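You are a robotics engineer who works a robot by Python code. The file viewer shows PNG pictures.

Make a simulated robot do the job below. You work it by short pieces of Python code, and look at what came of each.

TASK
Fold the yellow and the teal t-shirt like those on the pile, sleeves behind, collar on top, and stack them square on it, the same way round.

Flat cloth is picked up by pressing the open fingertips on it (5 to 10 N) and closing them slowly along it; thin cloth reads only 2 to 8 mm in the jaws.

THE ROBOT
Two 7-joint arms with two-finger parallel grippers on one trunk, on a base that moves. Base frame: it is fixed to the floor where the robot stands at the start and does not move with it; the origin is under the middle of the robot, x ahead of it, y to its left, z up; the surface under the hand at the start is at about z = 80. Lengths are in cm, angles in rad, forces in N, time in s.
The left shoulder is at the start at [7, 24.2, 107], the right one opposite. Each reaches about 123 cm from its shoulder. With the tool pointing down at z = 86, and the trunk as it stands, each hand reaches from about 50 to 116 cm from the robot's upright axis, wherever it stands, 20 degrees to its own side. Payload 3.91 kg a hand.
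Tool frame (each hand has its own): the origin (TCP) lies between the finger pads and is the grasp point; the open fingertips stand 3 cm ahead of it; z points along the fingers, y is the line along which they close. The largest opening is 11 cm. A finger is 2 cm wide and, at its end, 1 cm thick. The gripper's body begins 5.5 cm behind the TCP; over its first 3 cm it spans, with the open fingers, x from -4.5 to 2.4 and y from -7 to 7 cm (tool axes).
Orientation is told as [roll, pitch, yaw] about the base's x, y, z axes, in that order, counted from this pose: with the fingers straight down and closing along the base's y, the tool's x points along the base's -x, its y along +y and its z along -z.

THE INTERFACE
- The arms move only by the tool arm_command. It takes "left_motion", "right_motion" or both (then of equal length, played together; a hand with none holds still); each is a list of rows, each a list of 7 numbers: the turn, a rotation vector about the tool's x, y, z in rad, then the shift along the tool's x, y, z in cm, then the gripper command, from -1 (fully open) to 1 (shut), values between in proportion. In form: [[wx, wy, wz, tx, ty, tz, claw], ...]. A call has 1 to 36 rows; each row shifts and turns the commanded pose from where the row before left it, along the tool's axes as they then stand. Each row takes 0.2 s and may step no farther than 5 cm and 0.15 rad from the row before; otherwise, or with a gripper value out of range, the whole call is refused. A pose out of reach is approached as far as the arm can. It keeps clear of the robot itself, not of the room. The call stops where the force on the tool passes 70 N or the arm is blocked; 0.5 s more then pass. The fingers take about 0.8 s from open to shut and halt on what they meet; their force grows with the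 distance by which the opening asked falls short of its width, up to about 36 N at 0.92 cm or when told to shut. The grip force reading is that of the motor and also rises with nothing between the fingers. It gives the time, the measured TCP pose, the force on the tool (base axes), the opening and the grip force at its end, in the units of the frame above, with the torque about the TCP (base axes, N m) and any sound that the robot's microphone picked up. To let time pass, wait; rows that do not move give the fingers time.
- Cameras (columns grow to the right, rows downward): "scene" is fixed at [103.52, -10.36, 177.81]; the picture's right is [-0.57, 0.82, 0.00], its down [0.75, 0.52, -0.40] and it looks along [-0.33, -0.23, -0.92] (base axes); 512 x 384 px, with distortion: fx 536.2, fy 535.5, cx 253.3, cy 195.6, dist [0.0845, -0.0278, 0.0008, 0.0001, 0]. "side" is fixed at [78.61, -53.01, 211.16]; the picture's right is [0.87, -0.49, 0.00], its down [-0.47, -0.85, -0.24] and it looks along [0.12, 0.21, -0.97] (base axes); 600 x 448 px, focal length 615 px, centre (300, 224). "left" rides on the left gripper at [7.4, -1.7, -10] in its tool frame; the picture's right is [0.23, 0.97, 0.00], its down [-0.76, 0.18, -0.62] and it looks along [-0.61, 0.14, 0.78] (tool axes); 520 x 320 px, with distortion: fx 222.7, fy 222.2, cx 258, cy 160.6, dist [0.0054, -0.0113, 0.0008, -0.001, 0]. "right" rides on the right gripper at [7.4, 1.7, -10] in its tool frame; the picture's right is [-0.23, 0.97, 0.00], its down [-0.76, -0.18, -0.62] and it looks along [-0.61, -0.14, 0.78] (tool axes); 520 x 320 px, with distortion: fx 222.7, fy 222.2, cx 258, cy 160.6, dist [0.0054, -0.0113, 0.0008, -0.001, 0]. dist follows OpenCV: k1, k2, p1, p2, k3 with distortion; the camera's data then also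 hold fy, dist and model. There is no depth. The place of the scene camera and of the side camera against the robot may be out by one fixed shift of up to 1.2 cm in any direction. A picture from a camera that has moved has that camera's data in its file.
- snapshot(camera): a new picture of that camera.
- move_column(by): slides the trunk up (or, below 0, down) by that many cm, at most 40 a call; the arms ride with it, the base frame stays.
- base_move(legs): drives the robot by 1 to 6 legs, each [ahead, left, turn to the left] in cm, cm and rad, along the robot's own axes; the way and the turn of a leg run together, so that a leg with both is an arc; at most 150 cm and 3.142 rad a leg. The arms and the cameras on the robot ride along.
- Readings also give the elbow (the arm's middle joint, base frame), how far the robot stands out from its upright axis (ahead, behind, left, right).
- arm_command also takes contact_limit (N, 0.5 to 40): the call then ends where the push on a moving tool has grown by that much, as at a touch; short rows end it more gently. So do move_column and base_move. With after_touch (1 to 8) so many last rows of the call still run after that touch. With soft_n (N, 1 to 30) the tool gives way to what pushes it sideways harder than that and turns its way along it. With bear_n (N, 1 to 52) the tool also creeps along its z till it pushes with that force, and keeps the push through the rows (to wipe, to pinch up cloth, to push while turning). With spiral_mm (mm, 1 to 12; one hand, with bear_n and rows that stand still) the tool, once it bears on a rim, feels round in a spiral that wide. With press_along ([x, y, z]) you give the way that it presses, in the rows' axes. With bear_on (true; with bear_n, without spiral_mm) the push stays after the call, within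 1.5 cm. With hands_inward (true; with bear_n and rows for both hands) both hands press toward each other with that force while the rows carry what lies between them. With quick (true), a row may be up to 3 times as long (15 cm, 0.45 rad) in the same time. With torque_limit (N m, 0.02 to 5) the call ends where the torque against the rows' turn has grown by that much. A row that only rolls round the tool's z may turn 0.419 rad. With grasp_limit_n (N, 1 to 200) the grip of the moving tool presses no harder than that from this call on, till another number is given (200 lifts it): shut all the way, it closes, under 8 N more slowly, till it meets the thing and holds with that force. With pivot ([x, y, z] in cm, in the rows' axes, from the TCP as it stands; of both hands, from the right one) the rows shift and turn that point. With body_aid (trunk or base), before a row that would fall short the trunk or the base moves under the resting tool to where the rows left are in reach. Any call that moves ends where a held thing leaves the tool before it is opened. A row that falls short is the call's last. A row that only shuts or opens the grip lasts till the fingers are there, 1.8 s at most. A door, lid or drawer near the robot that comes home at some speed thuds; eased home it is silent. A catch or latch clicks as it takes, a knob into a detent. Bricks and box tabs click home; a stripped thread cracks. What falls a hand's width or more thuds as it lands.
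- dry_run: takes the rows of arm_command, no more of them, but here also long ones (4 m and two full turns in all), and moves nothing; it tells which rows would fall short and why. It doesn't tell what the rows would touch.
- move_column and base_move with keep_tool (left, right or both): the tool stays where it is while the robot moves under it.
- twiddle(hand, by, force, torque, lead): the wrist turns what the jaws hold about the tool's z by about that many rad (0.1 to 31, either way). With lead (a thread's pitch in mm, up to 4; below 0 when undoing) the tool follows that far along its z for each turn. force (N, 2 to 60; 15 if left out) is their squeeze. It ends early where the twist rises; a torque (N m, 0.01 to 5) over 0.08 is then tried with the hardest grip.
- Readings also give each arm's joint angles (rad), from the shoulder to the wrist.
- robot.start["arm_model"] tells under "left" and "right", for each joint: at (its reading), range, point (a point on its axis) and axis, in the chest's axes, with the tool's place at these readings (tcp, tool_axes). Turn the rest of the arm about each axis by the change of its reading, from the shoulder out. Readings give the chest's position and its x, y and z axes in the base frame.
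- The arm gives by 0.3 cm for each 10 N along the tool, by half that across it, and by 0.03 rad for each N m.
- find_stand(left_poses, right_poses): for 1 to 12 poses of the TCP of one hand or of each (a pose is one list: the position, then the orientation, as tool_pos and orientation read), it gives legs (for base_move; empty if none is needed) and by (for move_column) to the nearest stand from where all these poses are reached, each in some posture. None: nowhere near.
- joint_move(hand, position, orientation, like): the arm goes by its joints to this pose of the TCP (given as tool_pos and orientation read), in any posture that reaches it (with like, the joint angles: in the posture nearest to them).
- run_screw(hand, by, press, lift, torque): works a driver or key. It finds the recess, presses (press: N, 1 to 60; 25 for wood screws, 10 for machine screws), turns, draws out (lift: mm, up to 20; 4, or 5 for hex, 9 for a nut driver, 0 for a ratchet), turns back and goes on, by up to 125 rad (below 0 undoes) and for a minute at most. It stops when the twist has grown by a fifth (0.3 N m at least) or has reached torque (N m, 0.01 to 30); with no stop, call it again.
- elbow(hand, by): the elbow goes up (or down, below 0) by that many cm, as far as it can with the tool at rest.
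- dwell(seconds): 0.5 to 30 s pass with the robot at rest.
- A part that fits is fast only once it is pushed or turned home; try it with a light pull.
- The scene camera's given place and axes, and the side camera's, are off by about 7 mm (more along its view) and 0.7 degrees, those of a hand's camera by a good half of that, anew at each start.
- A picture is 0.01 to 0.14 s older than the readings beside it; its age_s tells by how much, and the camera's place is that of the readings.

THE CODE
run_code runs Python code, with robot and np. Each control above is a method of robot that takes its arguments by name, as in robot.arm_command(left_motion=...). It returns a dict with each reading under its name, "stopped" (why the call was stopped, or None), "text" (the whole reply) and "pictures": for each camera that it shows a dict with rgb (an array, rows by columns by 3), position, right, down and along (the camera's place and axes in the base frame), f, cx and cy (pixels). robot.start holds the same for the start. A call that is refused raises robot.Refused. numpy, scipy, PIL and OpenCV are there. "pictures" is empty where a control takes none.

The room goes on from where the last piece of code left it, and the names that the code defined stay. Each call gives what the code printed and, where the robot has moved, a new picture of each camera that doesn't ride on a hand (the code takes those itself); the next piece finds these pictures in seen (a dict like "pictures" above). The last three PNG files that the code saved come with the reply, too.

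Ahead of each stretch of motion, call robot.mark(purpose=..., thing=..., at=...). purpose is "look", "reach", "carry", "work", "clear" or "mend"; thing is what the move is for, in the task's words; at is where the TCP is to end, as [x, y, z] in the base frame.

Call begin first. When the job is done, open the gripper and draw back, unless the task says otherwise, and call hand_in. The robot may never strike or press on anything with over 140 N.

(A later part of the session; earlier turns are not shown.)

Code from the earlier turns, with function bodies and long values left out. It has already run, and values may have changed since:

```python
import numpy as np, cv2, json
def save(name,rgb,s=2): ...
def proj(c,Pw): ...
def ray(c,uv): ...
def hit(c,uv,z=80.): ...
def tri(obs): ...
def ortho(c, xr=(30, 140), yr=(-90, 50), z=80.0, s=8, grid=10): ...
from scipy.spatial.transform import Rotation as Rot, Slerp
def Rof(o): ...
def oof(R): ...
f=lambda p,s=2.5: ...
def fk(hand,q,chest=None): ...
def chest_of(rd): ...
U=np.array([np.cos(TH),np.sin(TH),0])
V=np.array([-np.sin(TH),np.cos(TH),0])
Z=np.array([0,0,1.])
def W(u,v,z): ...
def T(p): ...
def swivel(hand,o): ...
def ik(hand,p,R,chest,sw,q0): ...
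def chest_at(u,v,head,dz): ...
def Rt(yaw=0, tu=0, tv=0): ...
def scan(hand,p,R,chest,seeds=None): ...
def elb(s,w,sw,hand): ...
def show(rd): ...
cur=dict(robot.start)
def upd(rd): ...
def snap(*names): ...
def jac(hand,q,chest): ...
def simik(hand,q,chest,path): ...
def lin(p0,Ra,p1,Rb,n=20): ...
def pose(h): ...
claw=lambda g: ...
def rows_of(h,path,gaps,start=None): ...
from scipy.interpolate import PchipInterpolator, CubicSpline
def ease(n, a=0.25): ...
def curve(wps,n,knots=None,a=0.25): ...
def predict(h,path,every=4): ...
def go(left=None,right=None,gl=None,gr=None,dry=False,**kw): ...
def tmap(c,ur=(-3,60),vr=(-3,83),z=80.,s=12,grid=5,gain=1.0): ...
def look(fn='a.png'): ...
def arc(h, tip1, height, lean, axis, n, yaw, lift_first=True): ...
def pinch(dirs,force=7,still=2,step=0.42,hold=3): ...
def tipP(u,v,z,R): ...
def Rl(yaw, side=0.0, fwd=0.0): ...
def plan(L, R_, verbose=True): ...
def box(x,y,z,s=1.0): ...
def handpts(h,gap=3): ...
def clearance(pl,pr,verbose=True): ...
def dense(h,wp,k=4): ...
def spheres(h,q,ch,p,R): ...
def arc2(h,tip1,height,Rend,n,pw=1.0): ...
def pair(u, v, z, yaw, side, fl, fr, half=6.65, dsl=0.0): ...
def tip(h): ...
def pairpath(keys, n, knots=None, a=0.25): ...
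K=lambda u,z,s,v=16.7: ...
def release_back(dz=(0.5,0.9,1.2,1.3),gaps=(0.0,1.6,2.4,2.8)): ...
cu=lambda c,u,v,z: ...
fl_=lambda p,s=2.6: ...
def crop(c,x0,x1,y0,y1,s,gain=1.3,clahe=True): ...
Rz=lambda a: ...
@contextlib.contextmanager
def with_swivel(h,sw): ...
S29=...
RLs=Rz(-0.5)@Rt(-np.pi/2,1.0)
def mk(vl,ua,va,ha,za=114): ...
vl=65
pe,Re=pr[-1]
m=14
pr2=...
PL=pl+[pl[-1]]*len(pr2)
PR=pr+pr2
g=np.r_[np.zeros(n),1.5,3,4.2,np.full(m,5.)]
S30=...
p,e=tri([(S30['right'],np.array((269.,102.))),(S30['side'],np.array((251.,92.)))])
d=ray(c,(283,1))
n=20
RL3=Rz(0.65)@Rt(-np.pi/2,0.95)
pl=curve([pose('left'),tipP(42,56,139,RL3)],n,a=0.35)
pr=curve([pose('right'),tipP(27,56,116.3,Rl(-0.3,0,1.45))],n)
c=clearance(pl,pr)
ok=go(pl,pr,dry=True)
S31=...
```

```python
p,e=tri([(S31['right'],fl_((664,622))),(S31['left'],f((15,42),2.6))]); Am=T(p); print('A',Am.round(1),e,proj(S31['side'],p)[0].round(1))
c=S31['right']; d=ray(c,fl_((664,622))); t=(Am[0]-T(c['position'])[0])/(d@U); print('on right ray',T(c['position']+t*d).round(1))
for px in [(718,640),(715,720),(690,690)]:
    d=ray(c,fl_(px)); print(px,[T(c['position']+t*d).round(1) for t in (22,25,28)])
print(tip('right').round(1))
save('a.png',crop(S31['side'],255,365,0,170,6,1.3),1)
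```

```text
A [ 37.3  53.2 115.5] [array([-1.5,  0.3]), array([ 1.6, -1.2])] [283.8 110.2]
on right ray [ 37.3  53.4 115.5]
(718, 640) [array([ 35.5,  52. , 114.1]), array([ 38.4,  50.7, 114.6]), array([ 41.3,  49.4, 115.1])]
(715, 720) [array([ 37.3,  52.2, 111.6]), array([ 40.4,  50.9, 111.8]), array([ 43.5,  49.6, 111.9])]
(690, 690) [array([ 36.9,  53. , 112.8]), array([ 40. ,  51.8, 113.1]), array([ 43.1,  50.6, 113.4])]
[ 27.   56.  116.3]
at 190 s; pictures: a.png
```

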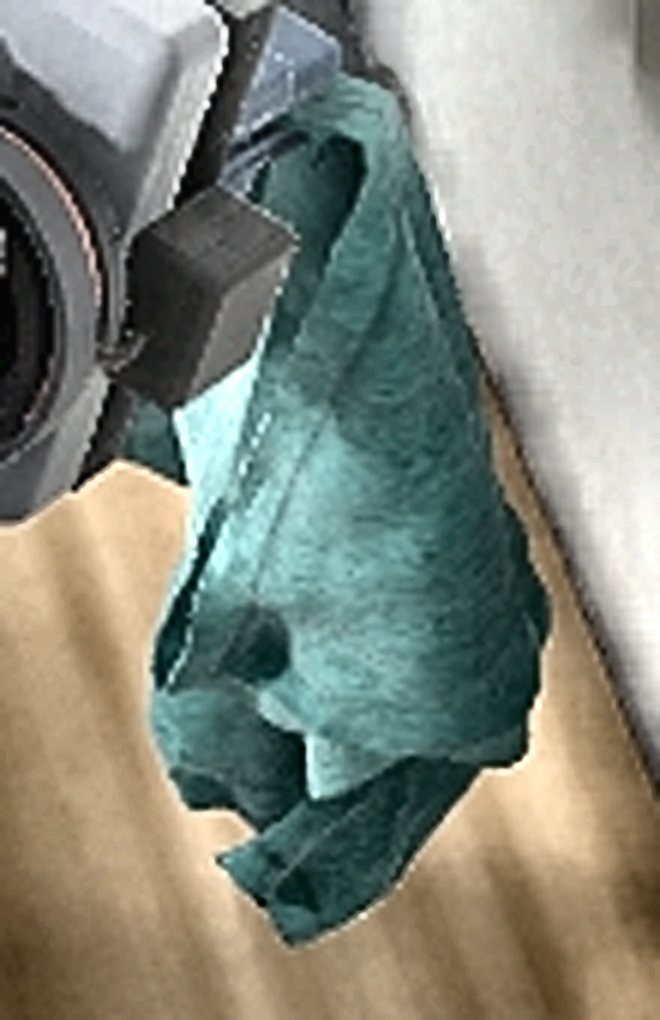

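```python
Am=np.array([37.3,53.3,115.5]); hd=-0.38; dv=np.array([np.cos(hd),np.sin(hd),0]); RRb=Rl(hd,0,1.5); tg=Am+3.0*dv+[0,0,1.3]
pr=curve([pose('right'),tipP(*(tg-5.5*dv),RRb),tipP(*tg,RRb)],10); g=np.r_[4.5,np.full(9,4.0)]
c=clearance(None,pr)
if go(None,pr,None,g,dry=True):
    go(None,pr,None,g)
    S32=look(); save('a.png',np.vstack([np.clip(S32['left']['rgb']*1.3,0,255),np.clip(S32['right']['rgb'][::-1,::-1]*1.3,0,255)]),2)
```

```text
clear: arms 16.4 (row 9), right wall 28.9 (row 0), back wall 14.4, above table 6.6
right rows 10 max step 1.68 0.019
right elbow end [-17.  34.  96.] min v 33.7 min z 93.0 q end [ 0.33  0.2  -0.51  1.96 -0.81 -1.17  0.92] margin [1.32 0.6  1.98 0.31 2.   0.75 2.08] err 0.0
every row is in reach
t 192.1 stopped None
  left uvz [ 40.07  54.35 140.71] ori [0.951, 0.002, -1.101] F [-2.4, -1.9, -1.2] gap 0.26 gF 35.9 elbow [ 16.  94. 149.] q [ 1.64  0.1  -1.51  1.54  0.72 -2.03  0.26]
  right uvz [ 37.32  53.27 117.07] ori [-0.072, -1.499, -0.489] F [-1.7, 0.0, 0.5] gap 3.96 gF 0.0 elbow [-17.  34.  96.] q [ 0.33  0.21 -0.51  1.96 -0.82 -1.17  0.92]
at 192 s; pictures: scene, side, a.png
```

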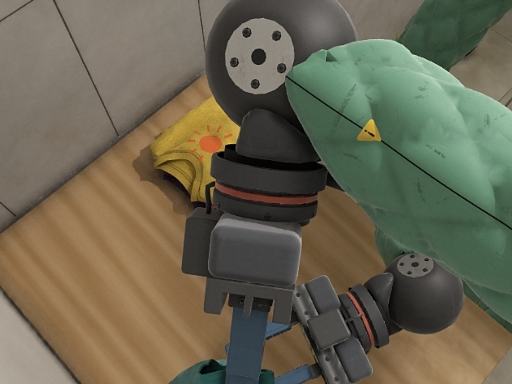

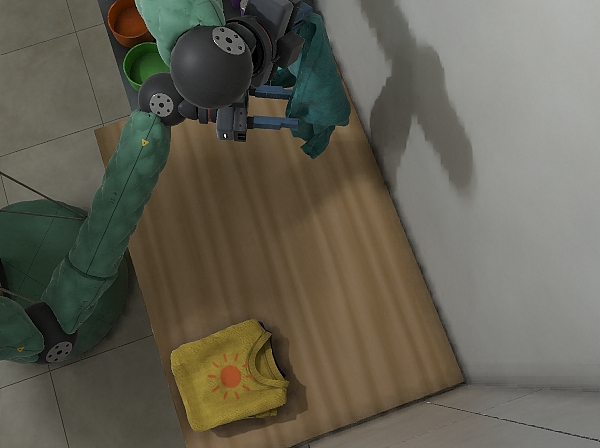

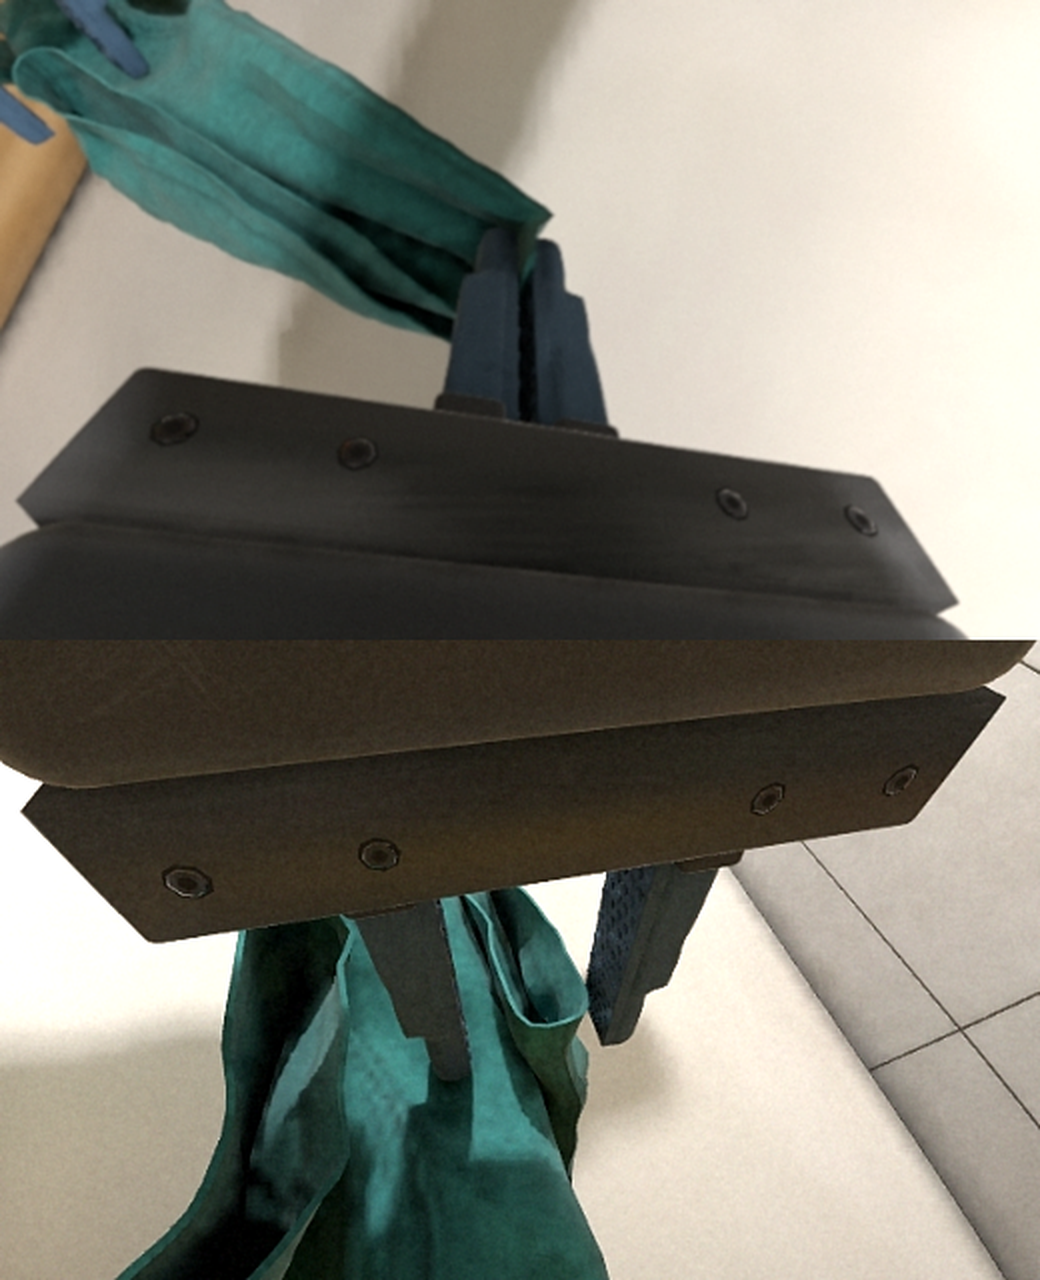

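```python
p,R=pose('right'); g=np.r_[3.0,2.0,1.1,0.4,0,0,0]
go(None,[(p-0.4*R[:,1],R)]*7,None,g)
S33=look(); save('a.png',np.vstack([np.clip(S33['left']['rgb']*1.3,0,255),np.clip(S33['right']['rgb'][::-1,::-1]*1.3,0,255)]),2)
print(tip('left').round(1),tip('right').round(1),np.linalg.norm(tip('left')-tip('right')))
```

```text
t 196.3 stopped None
  left uvz [ 40.05  54.32 140.72] ori [0.951, 0.002, -1.101] F [-2.4, -2.0, -1.3] gap 0.26 gF 36.3 elbow [ 16.  94. 149.] q [ 1.64  0.1  -1.51  1.54  0.72 -2.03  0.26]
  right uvz [ 37.23  52.93 117.08] ori [-0.047, -1.498, -0.511] F [-1.7, 0.1, 0.6] gap 0.24 gF 36.1 elbow [-17.  34.  96.] q [ 0.33  0.21 -0.5   1.96 -0.82 -1.16  0.92]
[ 42.   55.8 139. ] [ 40.   51.8 116.9] 22.55728782500719
at 197 s; pictures: scene, side, a.png
```

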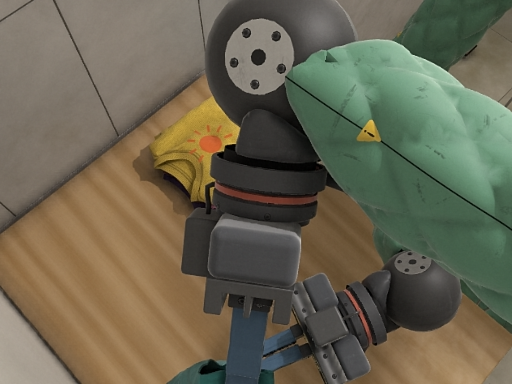

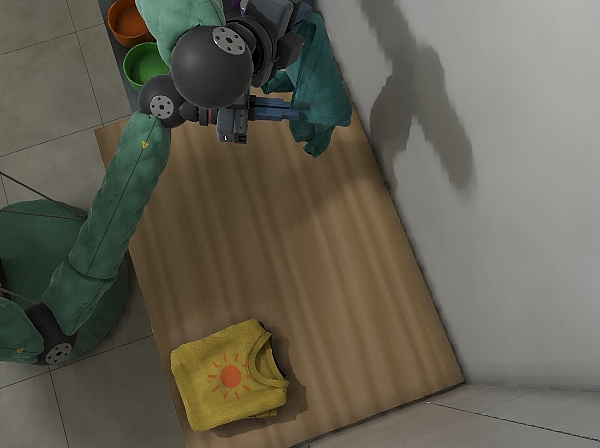

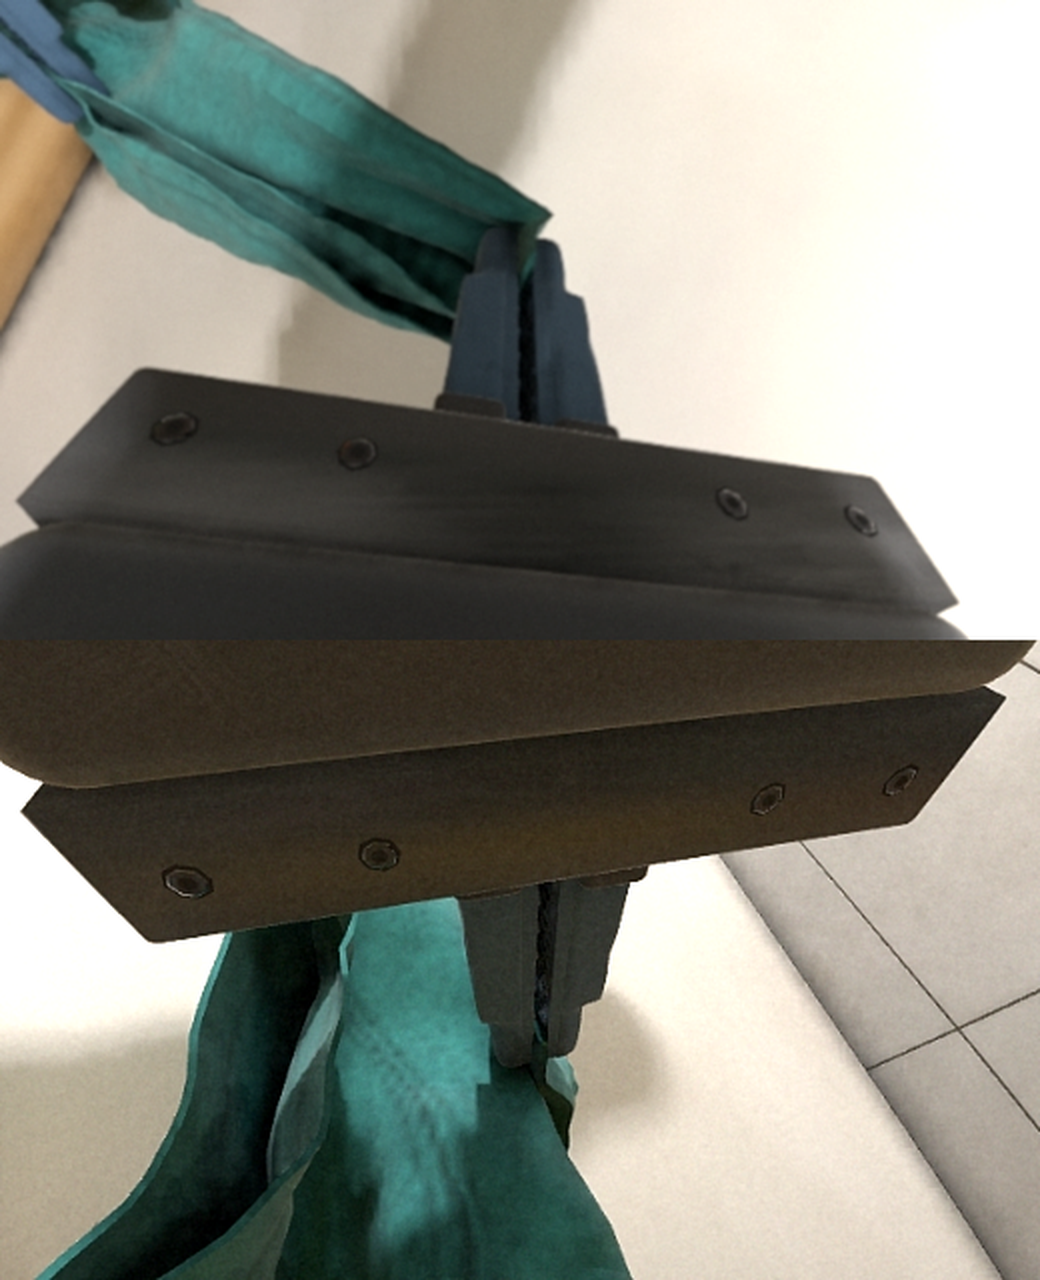

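```python
def spread(u,vc,z,d1,lean,n,hl=-0.3,hr=0.0):
    a,b=tip('left'),tip('right'); m0=(a+b)/2; d0=np.linalg.norm(a-b); e0=(a-b)/d0; e1=np.array([0,1.,0]); m1=np.array([u,vc,z])
    ang=np.arccos(e0@e1); pl=[];pr=[]
    sl=Slerp([0,1],Rot.from_matrix([pose('left')[1],Rz(hl)@Rt(-np.pi/2,lean)])); sr=Slerp([0,1],Rot.from_matrix([pose('right')[1],Rz(hr)@Rt(np.pi/2,lean)]))
    for s in np.clip(ease(n,0.2),0,1):
        e=(np.sin((1-s)*ang)*e0+np.sin(s*ang)*e1)/np.sin(ang); m=m0+(m1-m0)*s; d=d0+(d1-d0)*s-1.5*np.sin(np.pi*s)
        pl.append(tipP(*(m+e*d/2),sl(s).as_matrix())); pr.append(tipP(*(m-e*d/2),sr(s).as_matrix()))
    return pl,pr
for u,vc,hr in [(38,56,0),(38,58,-0.2),(30,58,-0.1)]:
    pl,pr=spread(u,vc,127,23,1.0,24,hr=hr); c=clearance(pl,pr); go(pl,pr,dry=True)
```

```text
clear: arms 9.0 (row 11), right wall 0.0 (row 23), back wall 14.4, above table 9.2
left rows 24 max step 0.98 0.046
left elbow end [  8. 121. 144.] min v 94.0 min z 144.3 q end [ 1.56  0.64 -1.66  2.06  0.54 -1.14 -0.18] margin [1.3  0.51 0.9  0.46 2.1  0.   2.72] err 0.0
right rows 24 max step 0.78 0.086
right elbow end [ -7.   5. 122.] min v 4.8 min z 95.7 q end [ 0.87  0.85 -0.83  2.15  0.42 -1.4  -0.59] margin [1.48 0.62 1.73 0.36 2.07 0.61 2.11] err 0.0
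every row is in reach
clear: arms 8.0 (row 12), right wall 6.4 (row 23), back wall 14.4, above table 9.2
left rows 24 max step 1.07 0.046
left elbow end [  7. 123. 144.] min v 94.0 min z 144.3 q end [ 1.56  0.68 -1.66  2.07  0.54 -1.12 -0.2 ] margin [1.3  0.51 0.9  0.44 2.1  0.   2.72] err 0.0
right rows 24 max step 0.75 0.082
right elbow end [ -3.  11. 118.] min v 11.2 min z 95.7 q end [ 0.83  0.69 -0.78  2.13  0.24 -1.64 -0.54] margin [1.48 0.62 1.79 0.38 2.07 0.36 2.11] err 0.0
every row is in reach
clear: arms 8.5 (row 11), right wall 2.1 (row 23), back wall 14.4, above table 9.2
left rows 24 max step 1.21 0.046
left elbow end [  6. 124. 144.] min v 94.0 min z 144.4 q end [ 1.56  0.71 -1.68  2.24  0.5  -1.24 -0.11] margin [1.3  0.51 0.89 0.27 2.1  0.   2.72] err 0.0
right rows 24 max step 0.87 0.084
right elbow end [ -7.   7. 118.] min v 6.9 min z 95.6 q end [ 0.77  0.79 -0.77  2.32  0.3  -1.64 -0.52] margin [1.48 0.62 1.8  0.2  2.07 0.37 2.11] err 0.0
every row is in reach
at 197 s; pictures: scene, side
```

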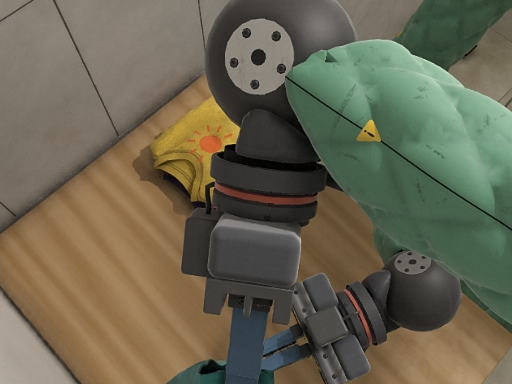

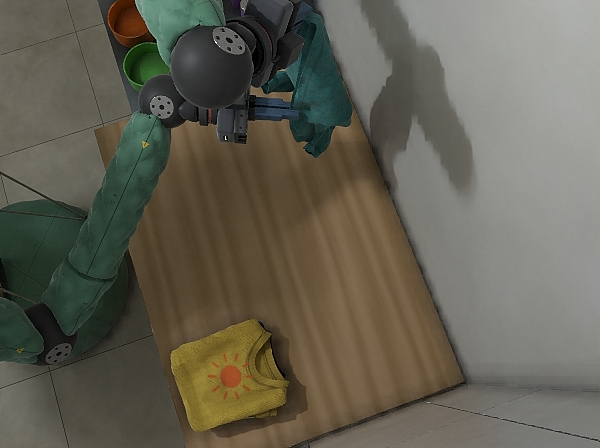

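```python
def spread2(m1,d1,RLe,RRe,n,RLm=None):
    a,b=tip('left'),tip('right'); m0=(a+b)/2; d0=np.linalg.norm(a-b); e0=(a-b)/d0; e1=np.array([1.,0,0]); m1=np.array(m1,float)
    ang=np.arccos(e0@e1); pl=[];pr=[]
    sl=Slerp([0,1],Rot.from_matrix([pose('left')[1],RLe])) if RLm is None else Slerp([0,.5,1],Rot.from_matrix([pose('left')[1],RLm,RLe])); sr=Slerp([0,1],Rot.from_matrix([pose('right')[1],RRe]))
    for s in np.clip(ease(n,0.15),0,1):
        e=(np.sin((1-s)*ang)*e0+np.sin(s*ang)*e1)/np.sin(ang); m=m0+(m1-m0)*s; d=d0+(d1-d0)*s-1.5*np.sin(np.pi*s)
        pl.append(tipP(*(m+e*d/2),sl(s).as_matrix())); pr.append(tipP(*(m-e*d/2),sr(s).as_matrix()))
    return pl,pr
for fr_,fl2 in [(0.75,0.1),(0.6,0.0)]:
    pl,pr=spread2((29,64,122),23,Rl(-np.pi,0,fl2),Rl(0,0,fr_),26); c=clearance(pl,pr); go(pl,pr,dry=True)
```

```text
clear: arms 13.8 (row 11), right wall 29.2 (row 2), back wall 5.4, above table 7.6
left rows 26 max step 0.98 0.102
left elbow end [ 15. 106. 143.] min v 94.0 min z 143.2 q end [ 1.53  0.33 -1.51  1.41  1.62 -1.65 -2.06] margin [1.31 0.51 1.04 0.85 1.25 0.   0.94] err 0.0
right rows 26 max step 1.25 0.036
right elbow end [-19.  53.  95.] min v 34.0 min z 94.1 q end [ 0.28 -0.15 -0.46  2.4  -0.37 -2.01  0.2 ] margin [1.42 0.25 2.03 0.11 2.06 0.   2.1 ] err 0.0
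every row is in reach
clear: arms 12.6 (row 12), right wall 29.2 (row 0), back wall 7.0, above table 7.9
left rows 26 max step 0.97 0.1
left elbow end [ 14. 107. 145.] min v 94.0 min z 144.5 q end [ 1.56  0.35 -1.55  1.48  1.56 -1.58 -2.02] margin [1.31 0.51 1.01 0.84 1.3  0.   0.98] err 0.0
right rows 26 max step 1.25 0.042
right elbow end [-23.  66.  98.] min v 34.0 min z 94.4 q end [ 0.23 -0.4  -0.33  2.37 -0.56 -2.01 -0.08] margin [1.37 0.   2.05 0.14 2.07 0.   2.1 ] err 0.0
every row is in reach
at 197 s; pictures: scene, side
```

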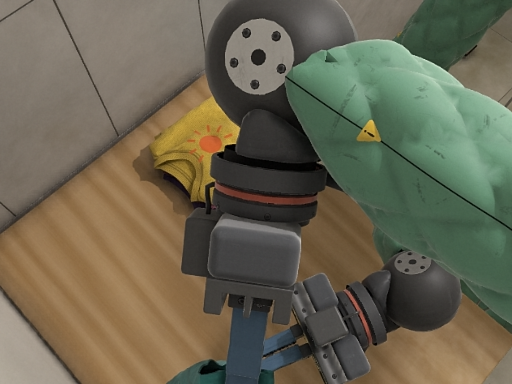

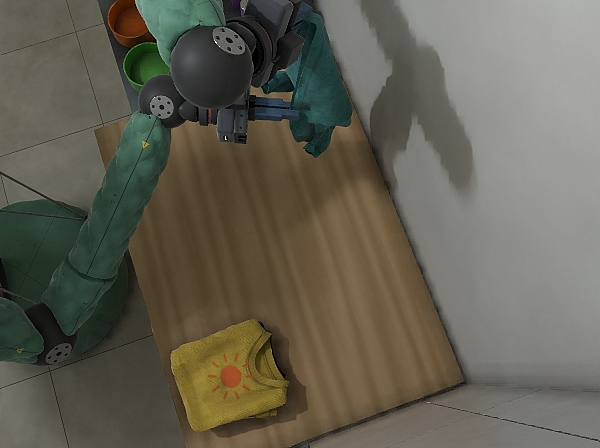

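```python
pl,pr=spread2((29,64,122),23,Rl(-np.pi,-0.15,-0.12),Rl(0,0.25,0.95),26); c=clearance(pl,pr)
if go(pl,pr,dry=True) and c[:,:3].min()>5:
    robot.mark(purpose='work',thing='teal t-shirt, spread by both hem corners',at=list(pl[-1][0]))
    go(pl,pr)
    S34=look(); S34.update(snap('scene','side')); save('b.png',crop(S34['side'],130,390,0,190,5,1.3),1)
```

```text
clear: arms 13.8 (row 12), right wall 29.1 (row 4), back wall 8.5, above table 6.7
left rows 26 max step 0.97 0.1
left elbow end [ 15. 105. 147.] min v 93.9 min z 147.2 q end [ 1.61  0.32 -1.64  1.52  1.45 -1.61 -1.96] margin [1.3  0.51 0.93 0.86 1.41 0.   1.04] err 0.0
right rows 26 max step 1.26 0.032
right elbow end [-21.  42.  93.] min v 33.9 min z 93.1 q end [ 0.25  0.07 -0.51  2.47 -0.16 -1.74  0.6 ] margin [1.37 0.47 2.04 0.04 2.06 0.26 2.1 ] err 0.0
every row is in reach
t 202.9 stopped None
  left uvz [ 40.1   63.63 125.01] ori [-0.154, 0.122, 2.944] F [-0.7, -0.2, 0.5] gap 0.26 gF 36.1 elbow [ 14. 105. 150.] q [ 1.67  0.31 -1.72  1.52  1.49 -1.55 -1.95]
  right uvz [ 14.97  63.56 123.54] ori [0.412, -0.911, -0.508] F [-0.6, -0.1, -0.1] gap 0.24 gF 35.6 elbow [-21.  41.  93.] q [ 0.24  0.09 -0.52  2.48 -0.15 -1.72  0.62]
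at 204 s; pictures: scene, side, a.png, b.png
```

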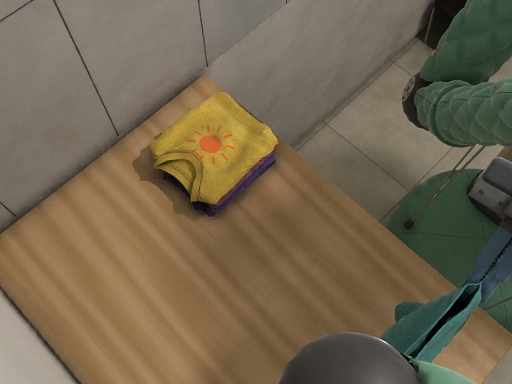

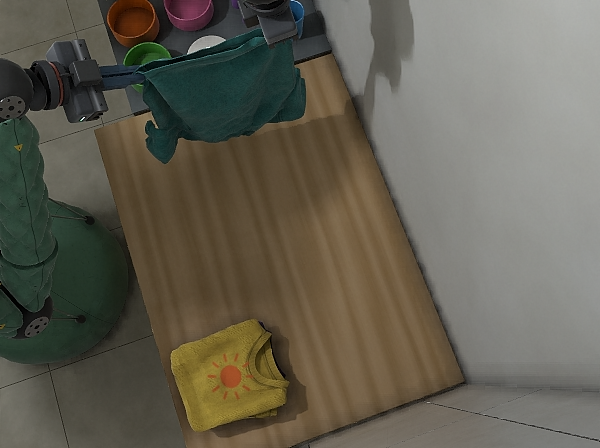

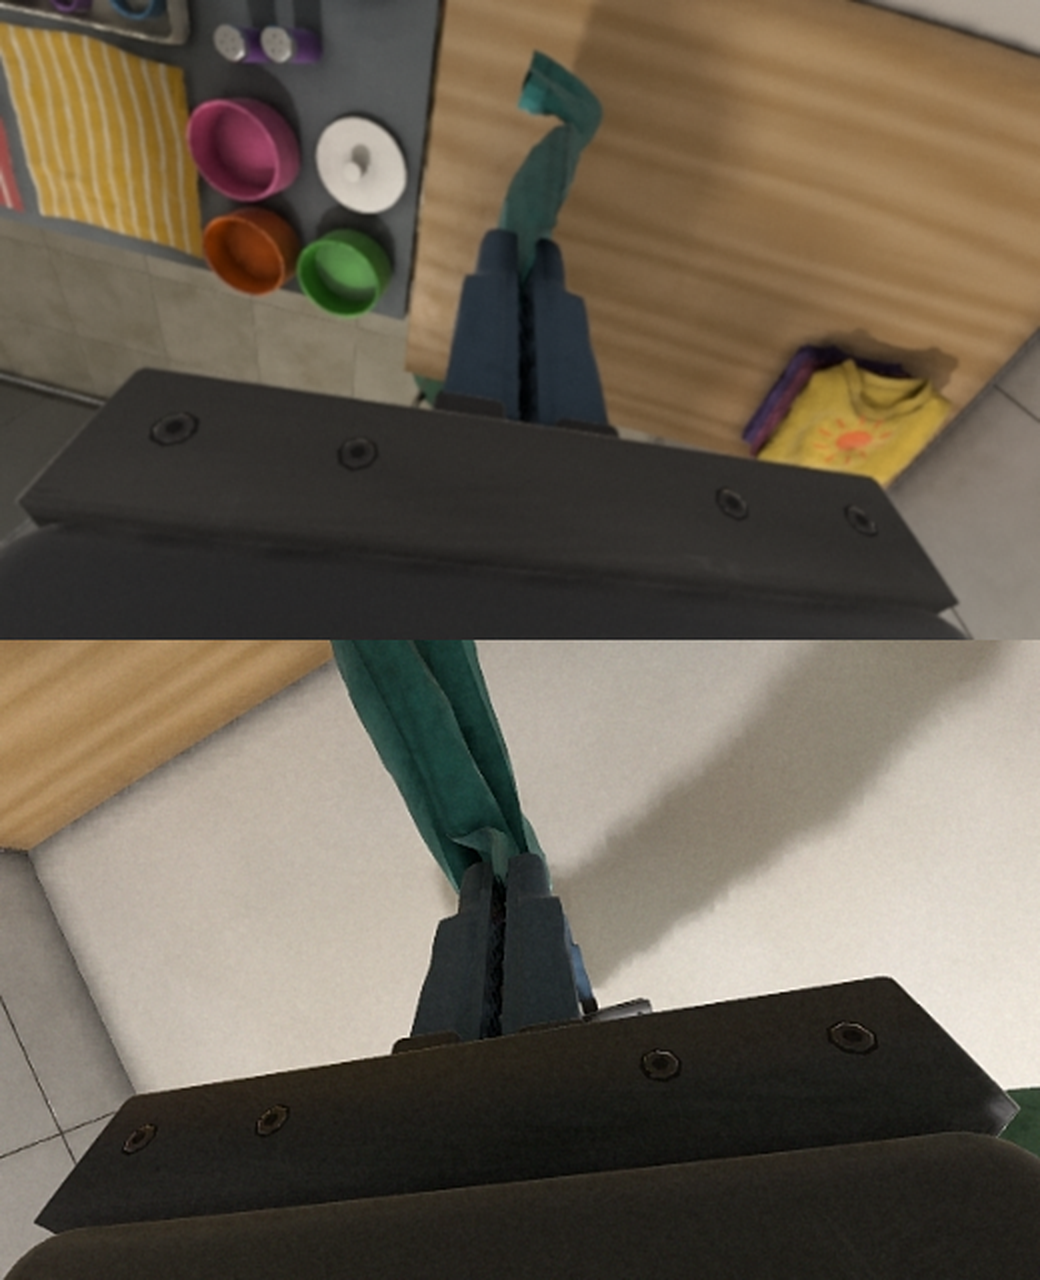

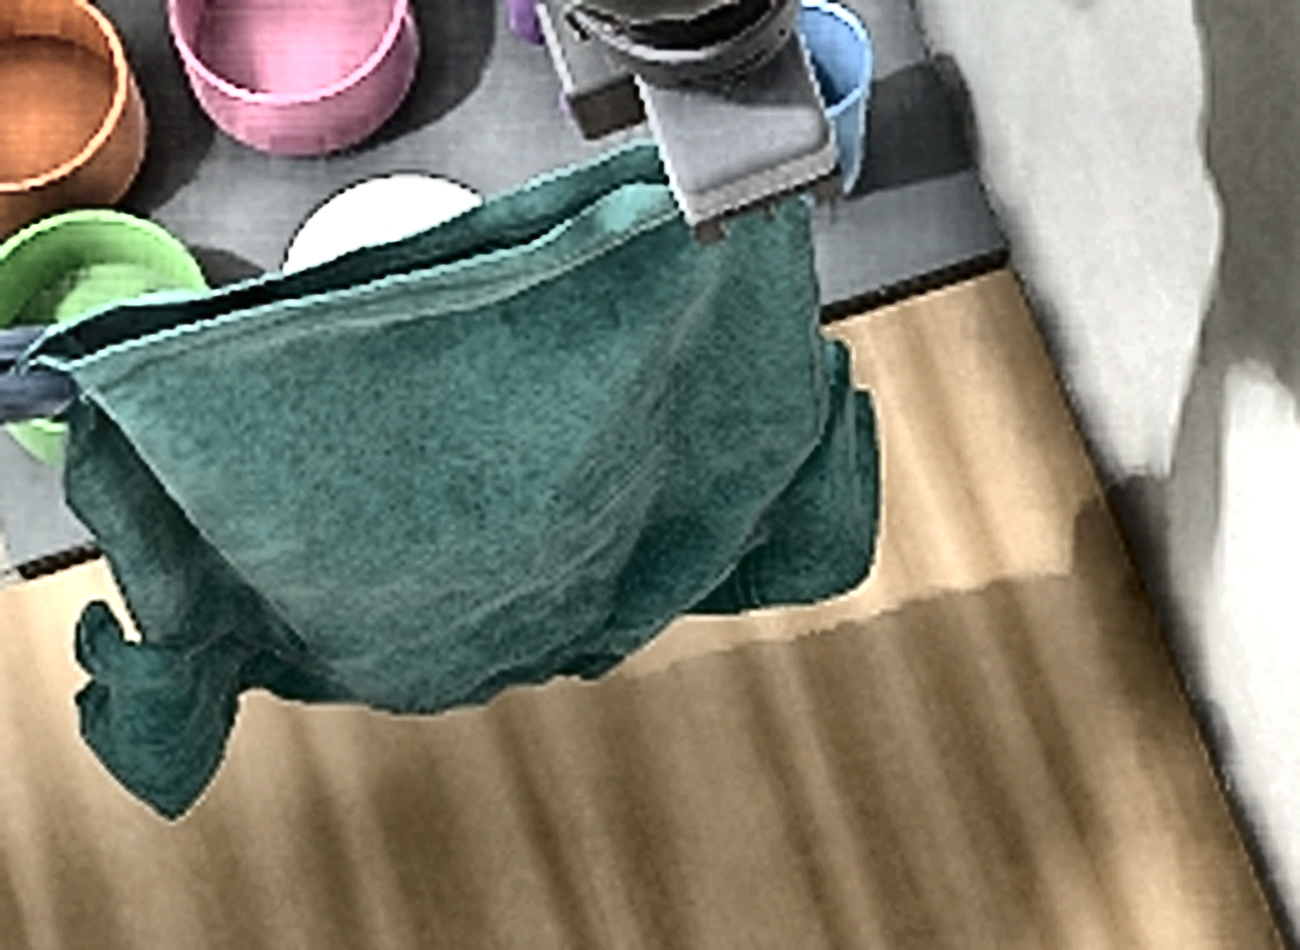

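```python
def planemap(c,P0,ea,eb,ar,br,s=18,gain=1.3):
    A,B_=np.meshgrid(np.arange(ar[0],ar[1],1/s),np.arange(br[1],br[0],-1/s))
    uv,zz=proj(c,P0+A[...,None]*ea+B_[...,None]*eb); uv[zz<=0]=-100
    im=cv2.remap(np.asarray(c['rgb']).astype(np.uint8),uv[...,0].astype(np.float32),uv[...,1].astype(np.float32),cv2.INTER_CUBIC)
    lab=cv2.cvtColor(im,cv2.COLOR_RGB2LAB); lab[...,0]=cv2.createCLAHE(3.0,(4,4)).apply(lab[...,0]); im=np.clip(cv2.cvtColor(lab,cv2.COLOR_LAB2RGB)*gain,0,255).astype(np.uint8)
    for a in range(int(np.ceil(ar[0]/5))*5,int(ar[1]),5): cv2.putText(im,str(a),(int((a-ar[0])*s),12),0,0.45,(255,255,0),1)
    for b in range(int(np.ceil(br[0]/5))*5,int(br[1]),5): cv2.putText(im,str(b),(2,int((br[1]-b)*s)),0,0.45,(255,255,0),1)
    return im
st=[robot.snapshot(camera='side')['pictures']['side'] for _ in range(8)]
avg=dict(st[0]); avg['rgb']=np.mean([s['rgb'] for s in st],0)
save('a.png',planemap(avg,W(0,63.5,0),U,Z,(5,55),(76,127)),1)
save('b.png',crop(avg,170,290,100,160,10,1.4),1)
save('c.png',planemap(S29['left'],W(40,0,0),-V,Z,(-86,-50),(88,132),20,1.1),1)
```

```text
at 205 s; pictures: a.png, b.png, c.png
```

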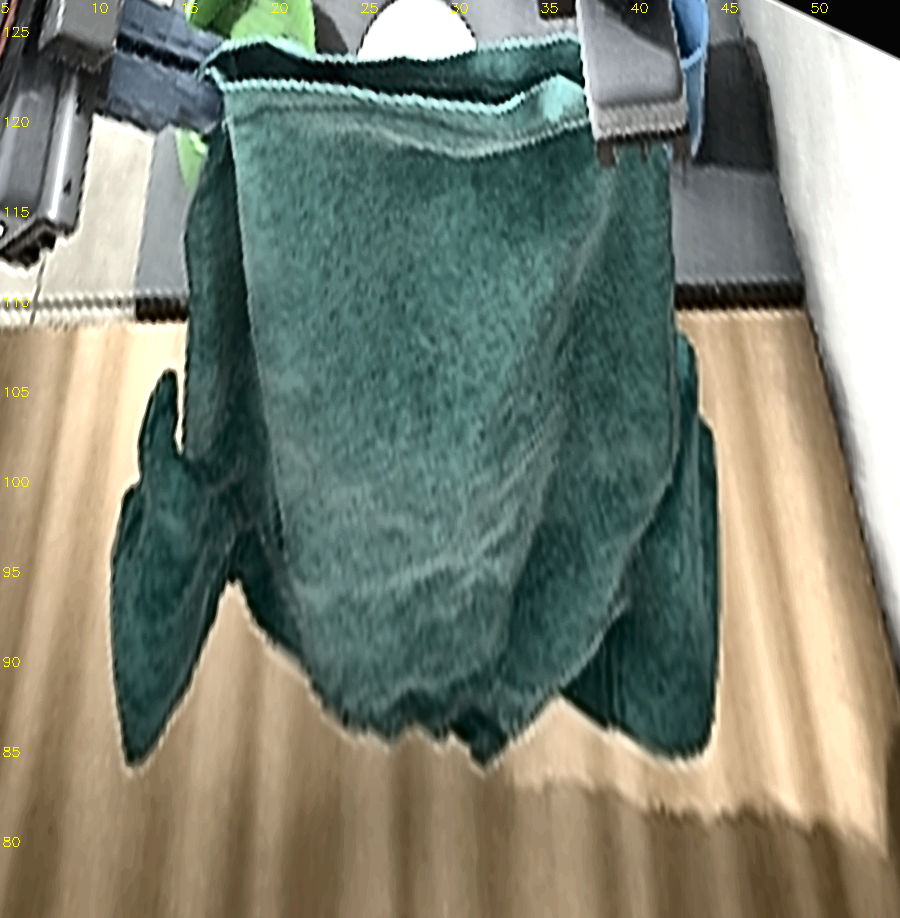

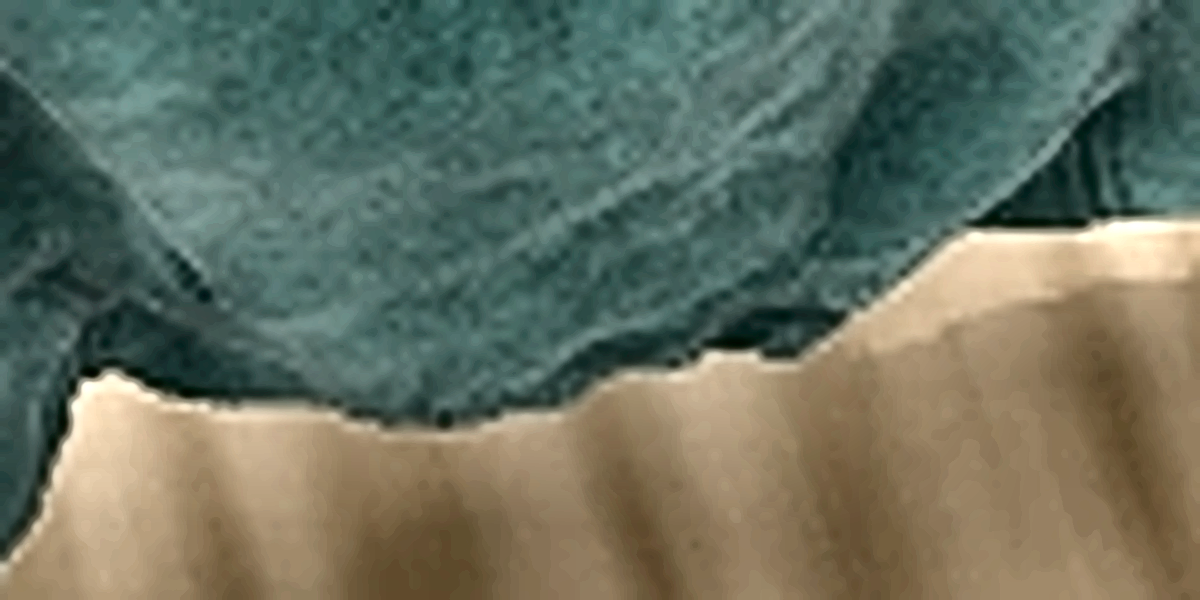

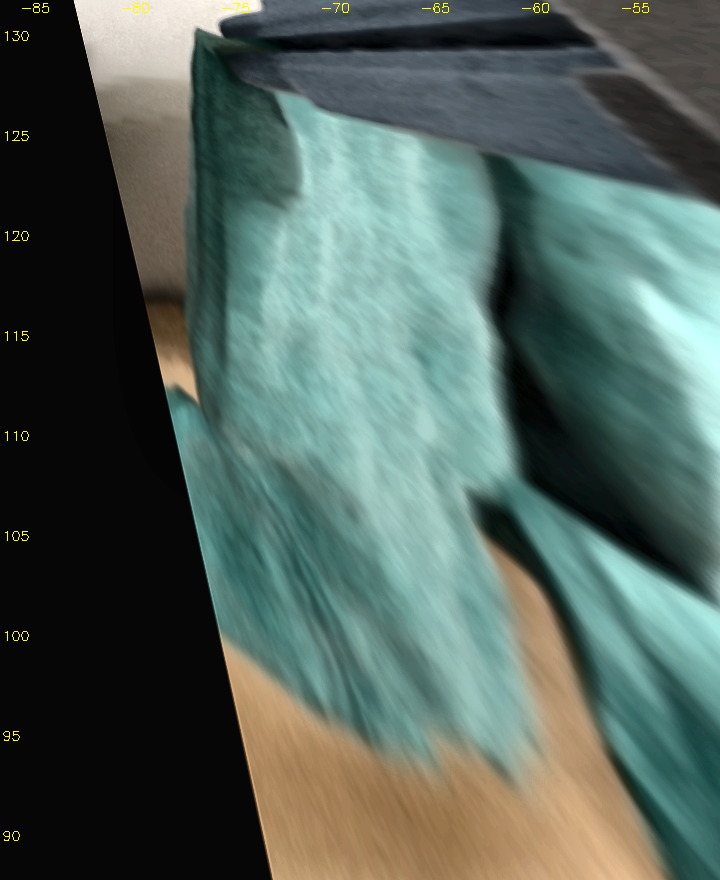

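```python
def lay_key(v,z,d,uc,sl,fl2,sr,fr_): return tipP(uc+d/2,v,z,Rl(-np.pi,-sl,fl2)),tipP(uc-d/2,v,z,Rl(0,sr,fr_))
ks=[lay_key(73,119.5,25,29,0.15,-0.1,0.15,0.5),lay_key(62,107,25,28,0.25,-0.12,0.25,0.3),lay_key(50,94,25,27,0.3,-0.2,0.3,0.15),lay_key(39,82,25,26,0.25,-0.3,0.35,0.1)]
L=[k[0] for k in ks]; R_=[k[1] for k in ks]
for sw in (0.7,0.9,1.1):
    with with_swivel('right',sw):
        out=simik('right',cur['right_joint angles'],chest_of(cur),[(p+fk('right',cur['right_joint angles'],chest_of(cur))[0]-pose('right')[0],R) for p,R in dense('right',R_,6)])
        print([(o[1].round().tolist(),round(float(o[0][5]),2),round(float(o[0][3]),2)) for o in out[5::6]])
        clearance(dense('left',L),dense('right',R_))
plan(L,None)
```

```text
swivel 0.2 -> 0.7 elbow [-10.  23. 103.] dz 9.9 e 0.0
[([2.0, 29.0, 111.0], -1.99, 2.28), ([-10.0, 15.0, 108.0], -1.69, 2.28), ([-21.0, 5.0, 110.0], -1.39, 2.15), ([-28.0, 0.0, 113.0], -1.11, 1.95)]
clear: arms 10.8 (row 15), right wall -6.4 (row 15), back wall 7.2, above table 6.8
swivel 0.2 -> 0.9 elbow [ -5.  17. 110.] dz 16.5 e 0.0
[([3.0, 28.0, 112.0], -1.98, 2.28), ([-10.0, 14.0, 109.0], -1.67, 2.28), ([-21.0, 4.0, 112.0], -1.36, 2.15), ([-27.0, -0.0, 114.0], -1.08, 1.95)]
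clear: arms 10.8 (row 15), right wall -5.9 (row 15), back wall 7.2, above table 6.8
swivel 0.2 -> 1.1 elbow [ -1.  14. 118.] dz 24.3 e 0.0
[([5.0, 25.0, 116.0], -1.91, 2.28), ([-7.0, 11.0, 113.0], -1.59, 2.28), ([-18.0, 2.0, 116.0], -1.27, 2.15), ([-24.0, -2.0, 118.0], -0.99, 1.95)]
clear: arms 10.8 (row 15), right wall -6.6 (row 15), back wall 7.2, above table 6.8
  left 1 [ 1.65  0.44 -1.74  1.56  1.49 -1.53 -2.04] [ 13. 112. 148.] 0.0
  left 2 [ 1.54  0.21 -1.83  1.41  1.38 -1.5  -1.93] [ 16. 100. 142.] 0.0
  left 3 [ 1.39 -0.05 -1.92  1.14  1.25 -1.42 -1.87] [ 15.  86. 134.] 0.0
  left 4 [ 1.2  -0.3  -1.98  0.76  1.13 -1.24 -1.88] [  9.  73. 125.] 0.0
every row is in reach
at 205 s; pictures: scene, side
```

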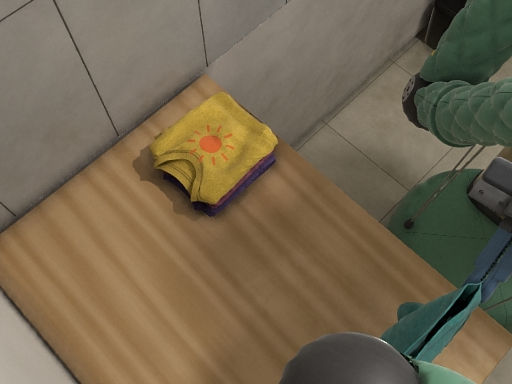

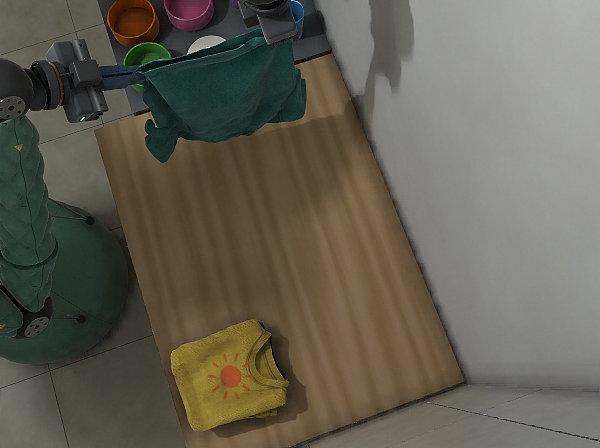

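```python
def laypath(keys,n,knots=None,a=0.2):
    K_=np.array(keys,float)
    kn=np.r_[0,np.cumsum(np.hypot(np.diff(K_[:,0]),np.diff(K_[:,1]))+1e-3)] if knots is None else np.array(knots,float); kn=kn/kn[-1]
    f_=PchipInterpolator(kn,K_); raw=[lay_key(*f_(x)) for x in np.clip(ease(n,a),0,1)]
    return [w[0] for w in raw],[w[1] for w in raw]
k0=(64,122,23,29,0.15,-0.12,0.25,0.95); k1=(74,120,24.4,29,0.15,-0.1,0.15,0.85)
rest=[(71,114,24.4,29,0.17,-0.1,0.15,0.75),(62,105,24.4,28.5,0.25,-0.12,0.2,0.55),(50,93,24.4,27.5,0.28,-0.2,0.25,0.3),(39,82,24.4,27,0.25,-0.3,0.3,0.12)]
PL,PR=laypath([k0,k1]+rest,34); c=clearance(PL,PR); go(PL,PR,dry=True)
pl,pr=laypath([k0,k1],10,a=0.45)
if go(pl,pr,dry=True):
    robot.mark(purpose='carry',thing='teal t-shirt, lay it flat face down',at=list(W(15,39,85)))
    go(pl,pr)
    S35=snap('left','side'); save('a.png',planemap(S35['side'],W(0,73.5,0),U,Z,(5,55),(76,127)),1); save('b.png',crop(S35['side'],140,340,0,130,6,1.4),1); save('c.png',S35['left']['rgb'],2)
```

```text
clear: arms 10.1 (row 33), right wall 20.4 (row 33), back wall 7.5, above table 5.3
left rows 34 max step 2.59 0.017
left elbow end [  9.  72. 125.] min v 72.4 min z 125.3 q end [ 1.2  -0.31 -1.98  0.73  1.14 -1.24 -1.9 ] margin [1.3  0.09 0.59 0.7  1.36 0.45 0.96] err 0.0
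right rows 34 max step 2.52 0.036
right elbow end [-37.  25.  94.] min v 25.2 min z 91.6 q end [-0.07  0.35 -0.04  1.94  0.63 -1.66  0.24] margin [1.08 0.37 1.86 0.04 2.23 0.14 2.37] err 0.0
every row is in reach
left rows 10 max step 1.51 0.005
left elbow end [ 12. 113. 149.] min v 105.4 min z 148.6 q end [ 1.65  0.46 -1.73  1.57  1.49 -1.53 -2.04] margin [1.3  0.71 0.83 0.94 1.36 0.45 0.96] err 0.0
right rows 10 max step 1.52 0.021
right elbow end [-18.  48.  95.] min v 41.2 min z 93.4 q end [ 0.32 -0.03 -0.71  2.34 -0.3  -1.87  0.63] margin [1.41 0.37 1.86 0.04 2.57 0.14 2.37] err 0.0
every row is in reach
t 208.3 stopped None
  left uvz [ 40.97  73.61 122.92] ori [-0.148, 0.094, 2.948] F [-1.2, -0.3, 0.4] gap 0.26 gF 36.5 elbow [ 12. 113. 148.] q [ 1.65  0.46 -1.73  1.57  1.48 -1.53 -2.04]
  right uvz [ 14.61  73.71 121.99] ori [0.225, -0.838, -0.349] F [0.2, -0.1, -0.1] gap 0.24 gF 35.4 elbow [-18.  48.  94.] q [ 0.31 -0.03 -0.7   2.35 -0.3  -1.85  0.63]
at 208 s; pictures: scene, side, a.png, b.png, c.png
```

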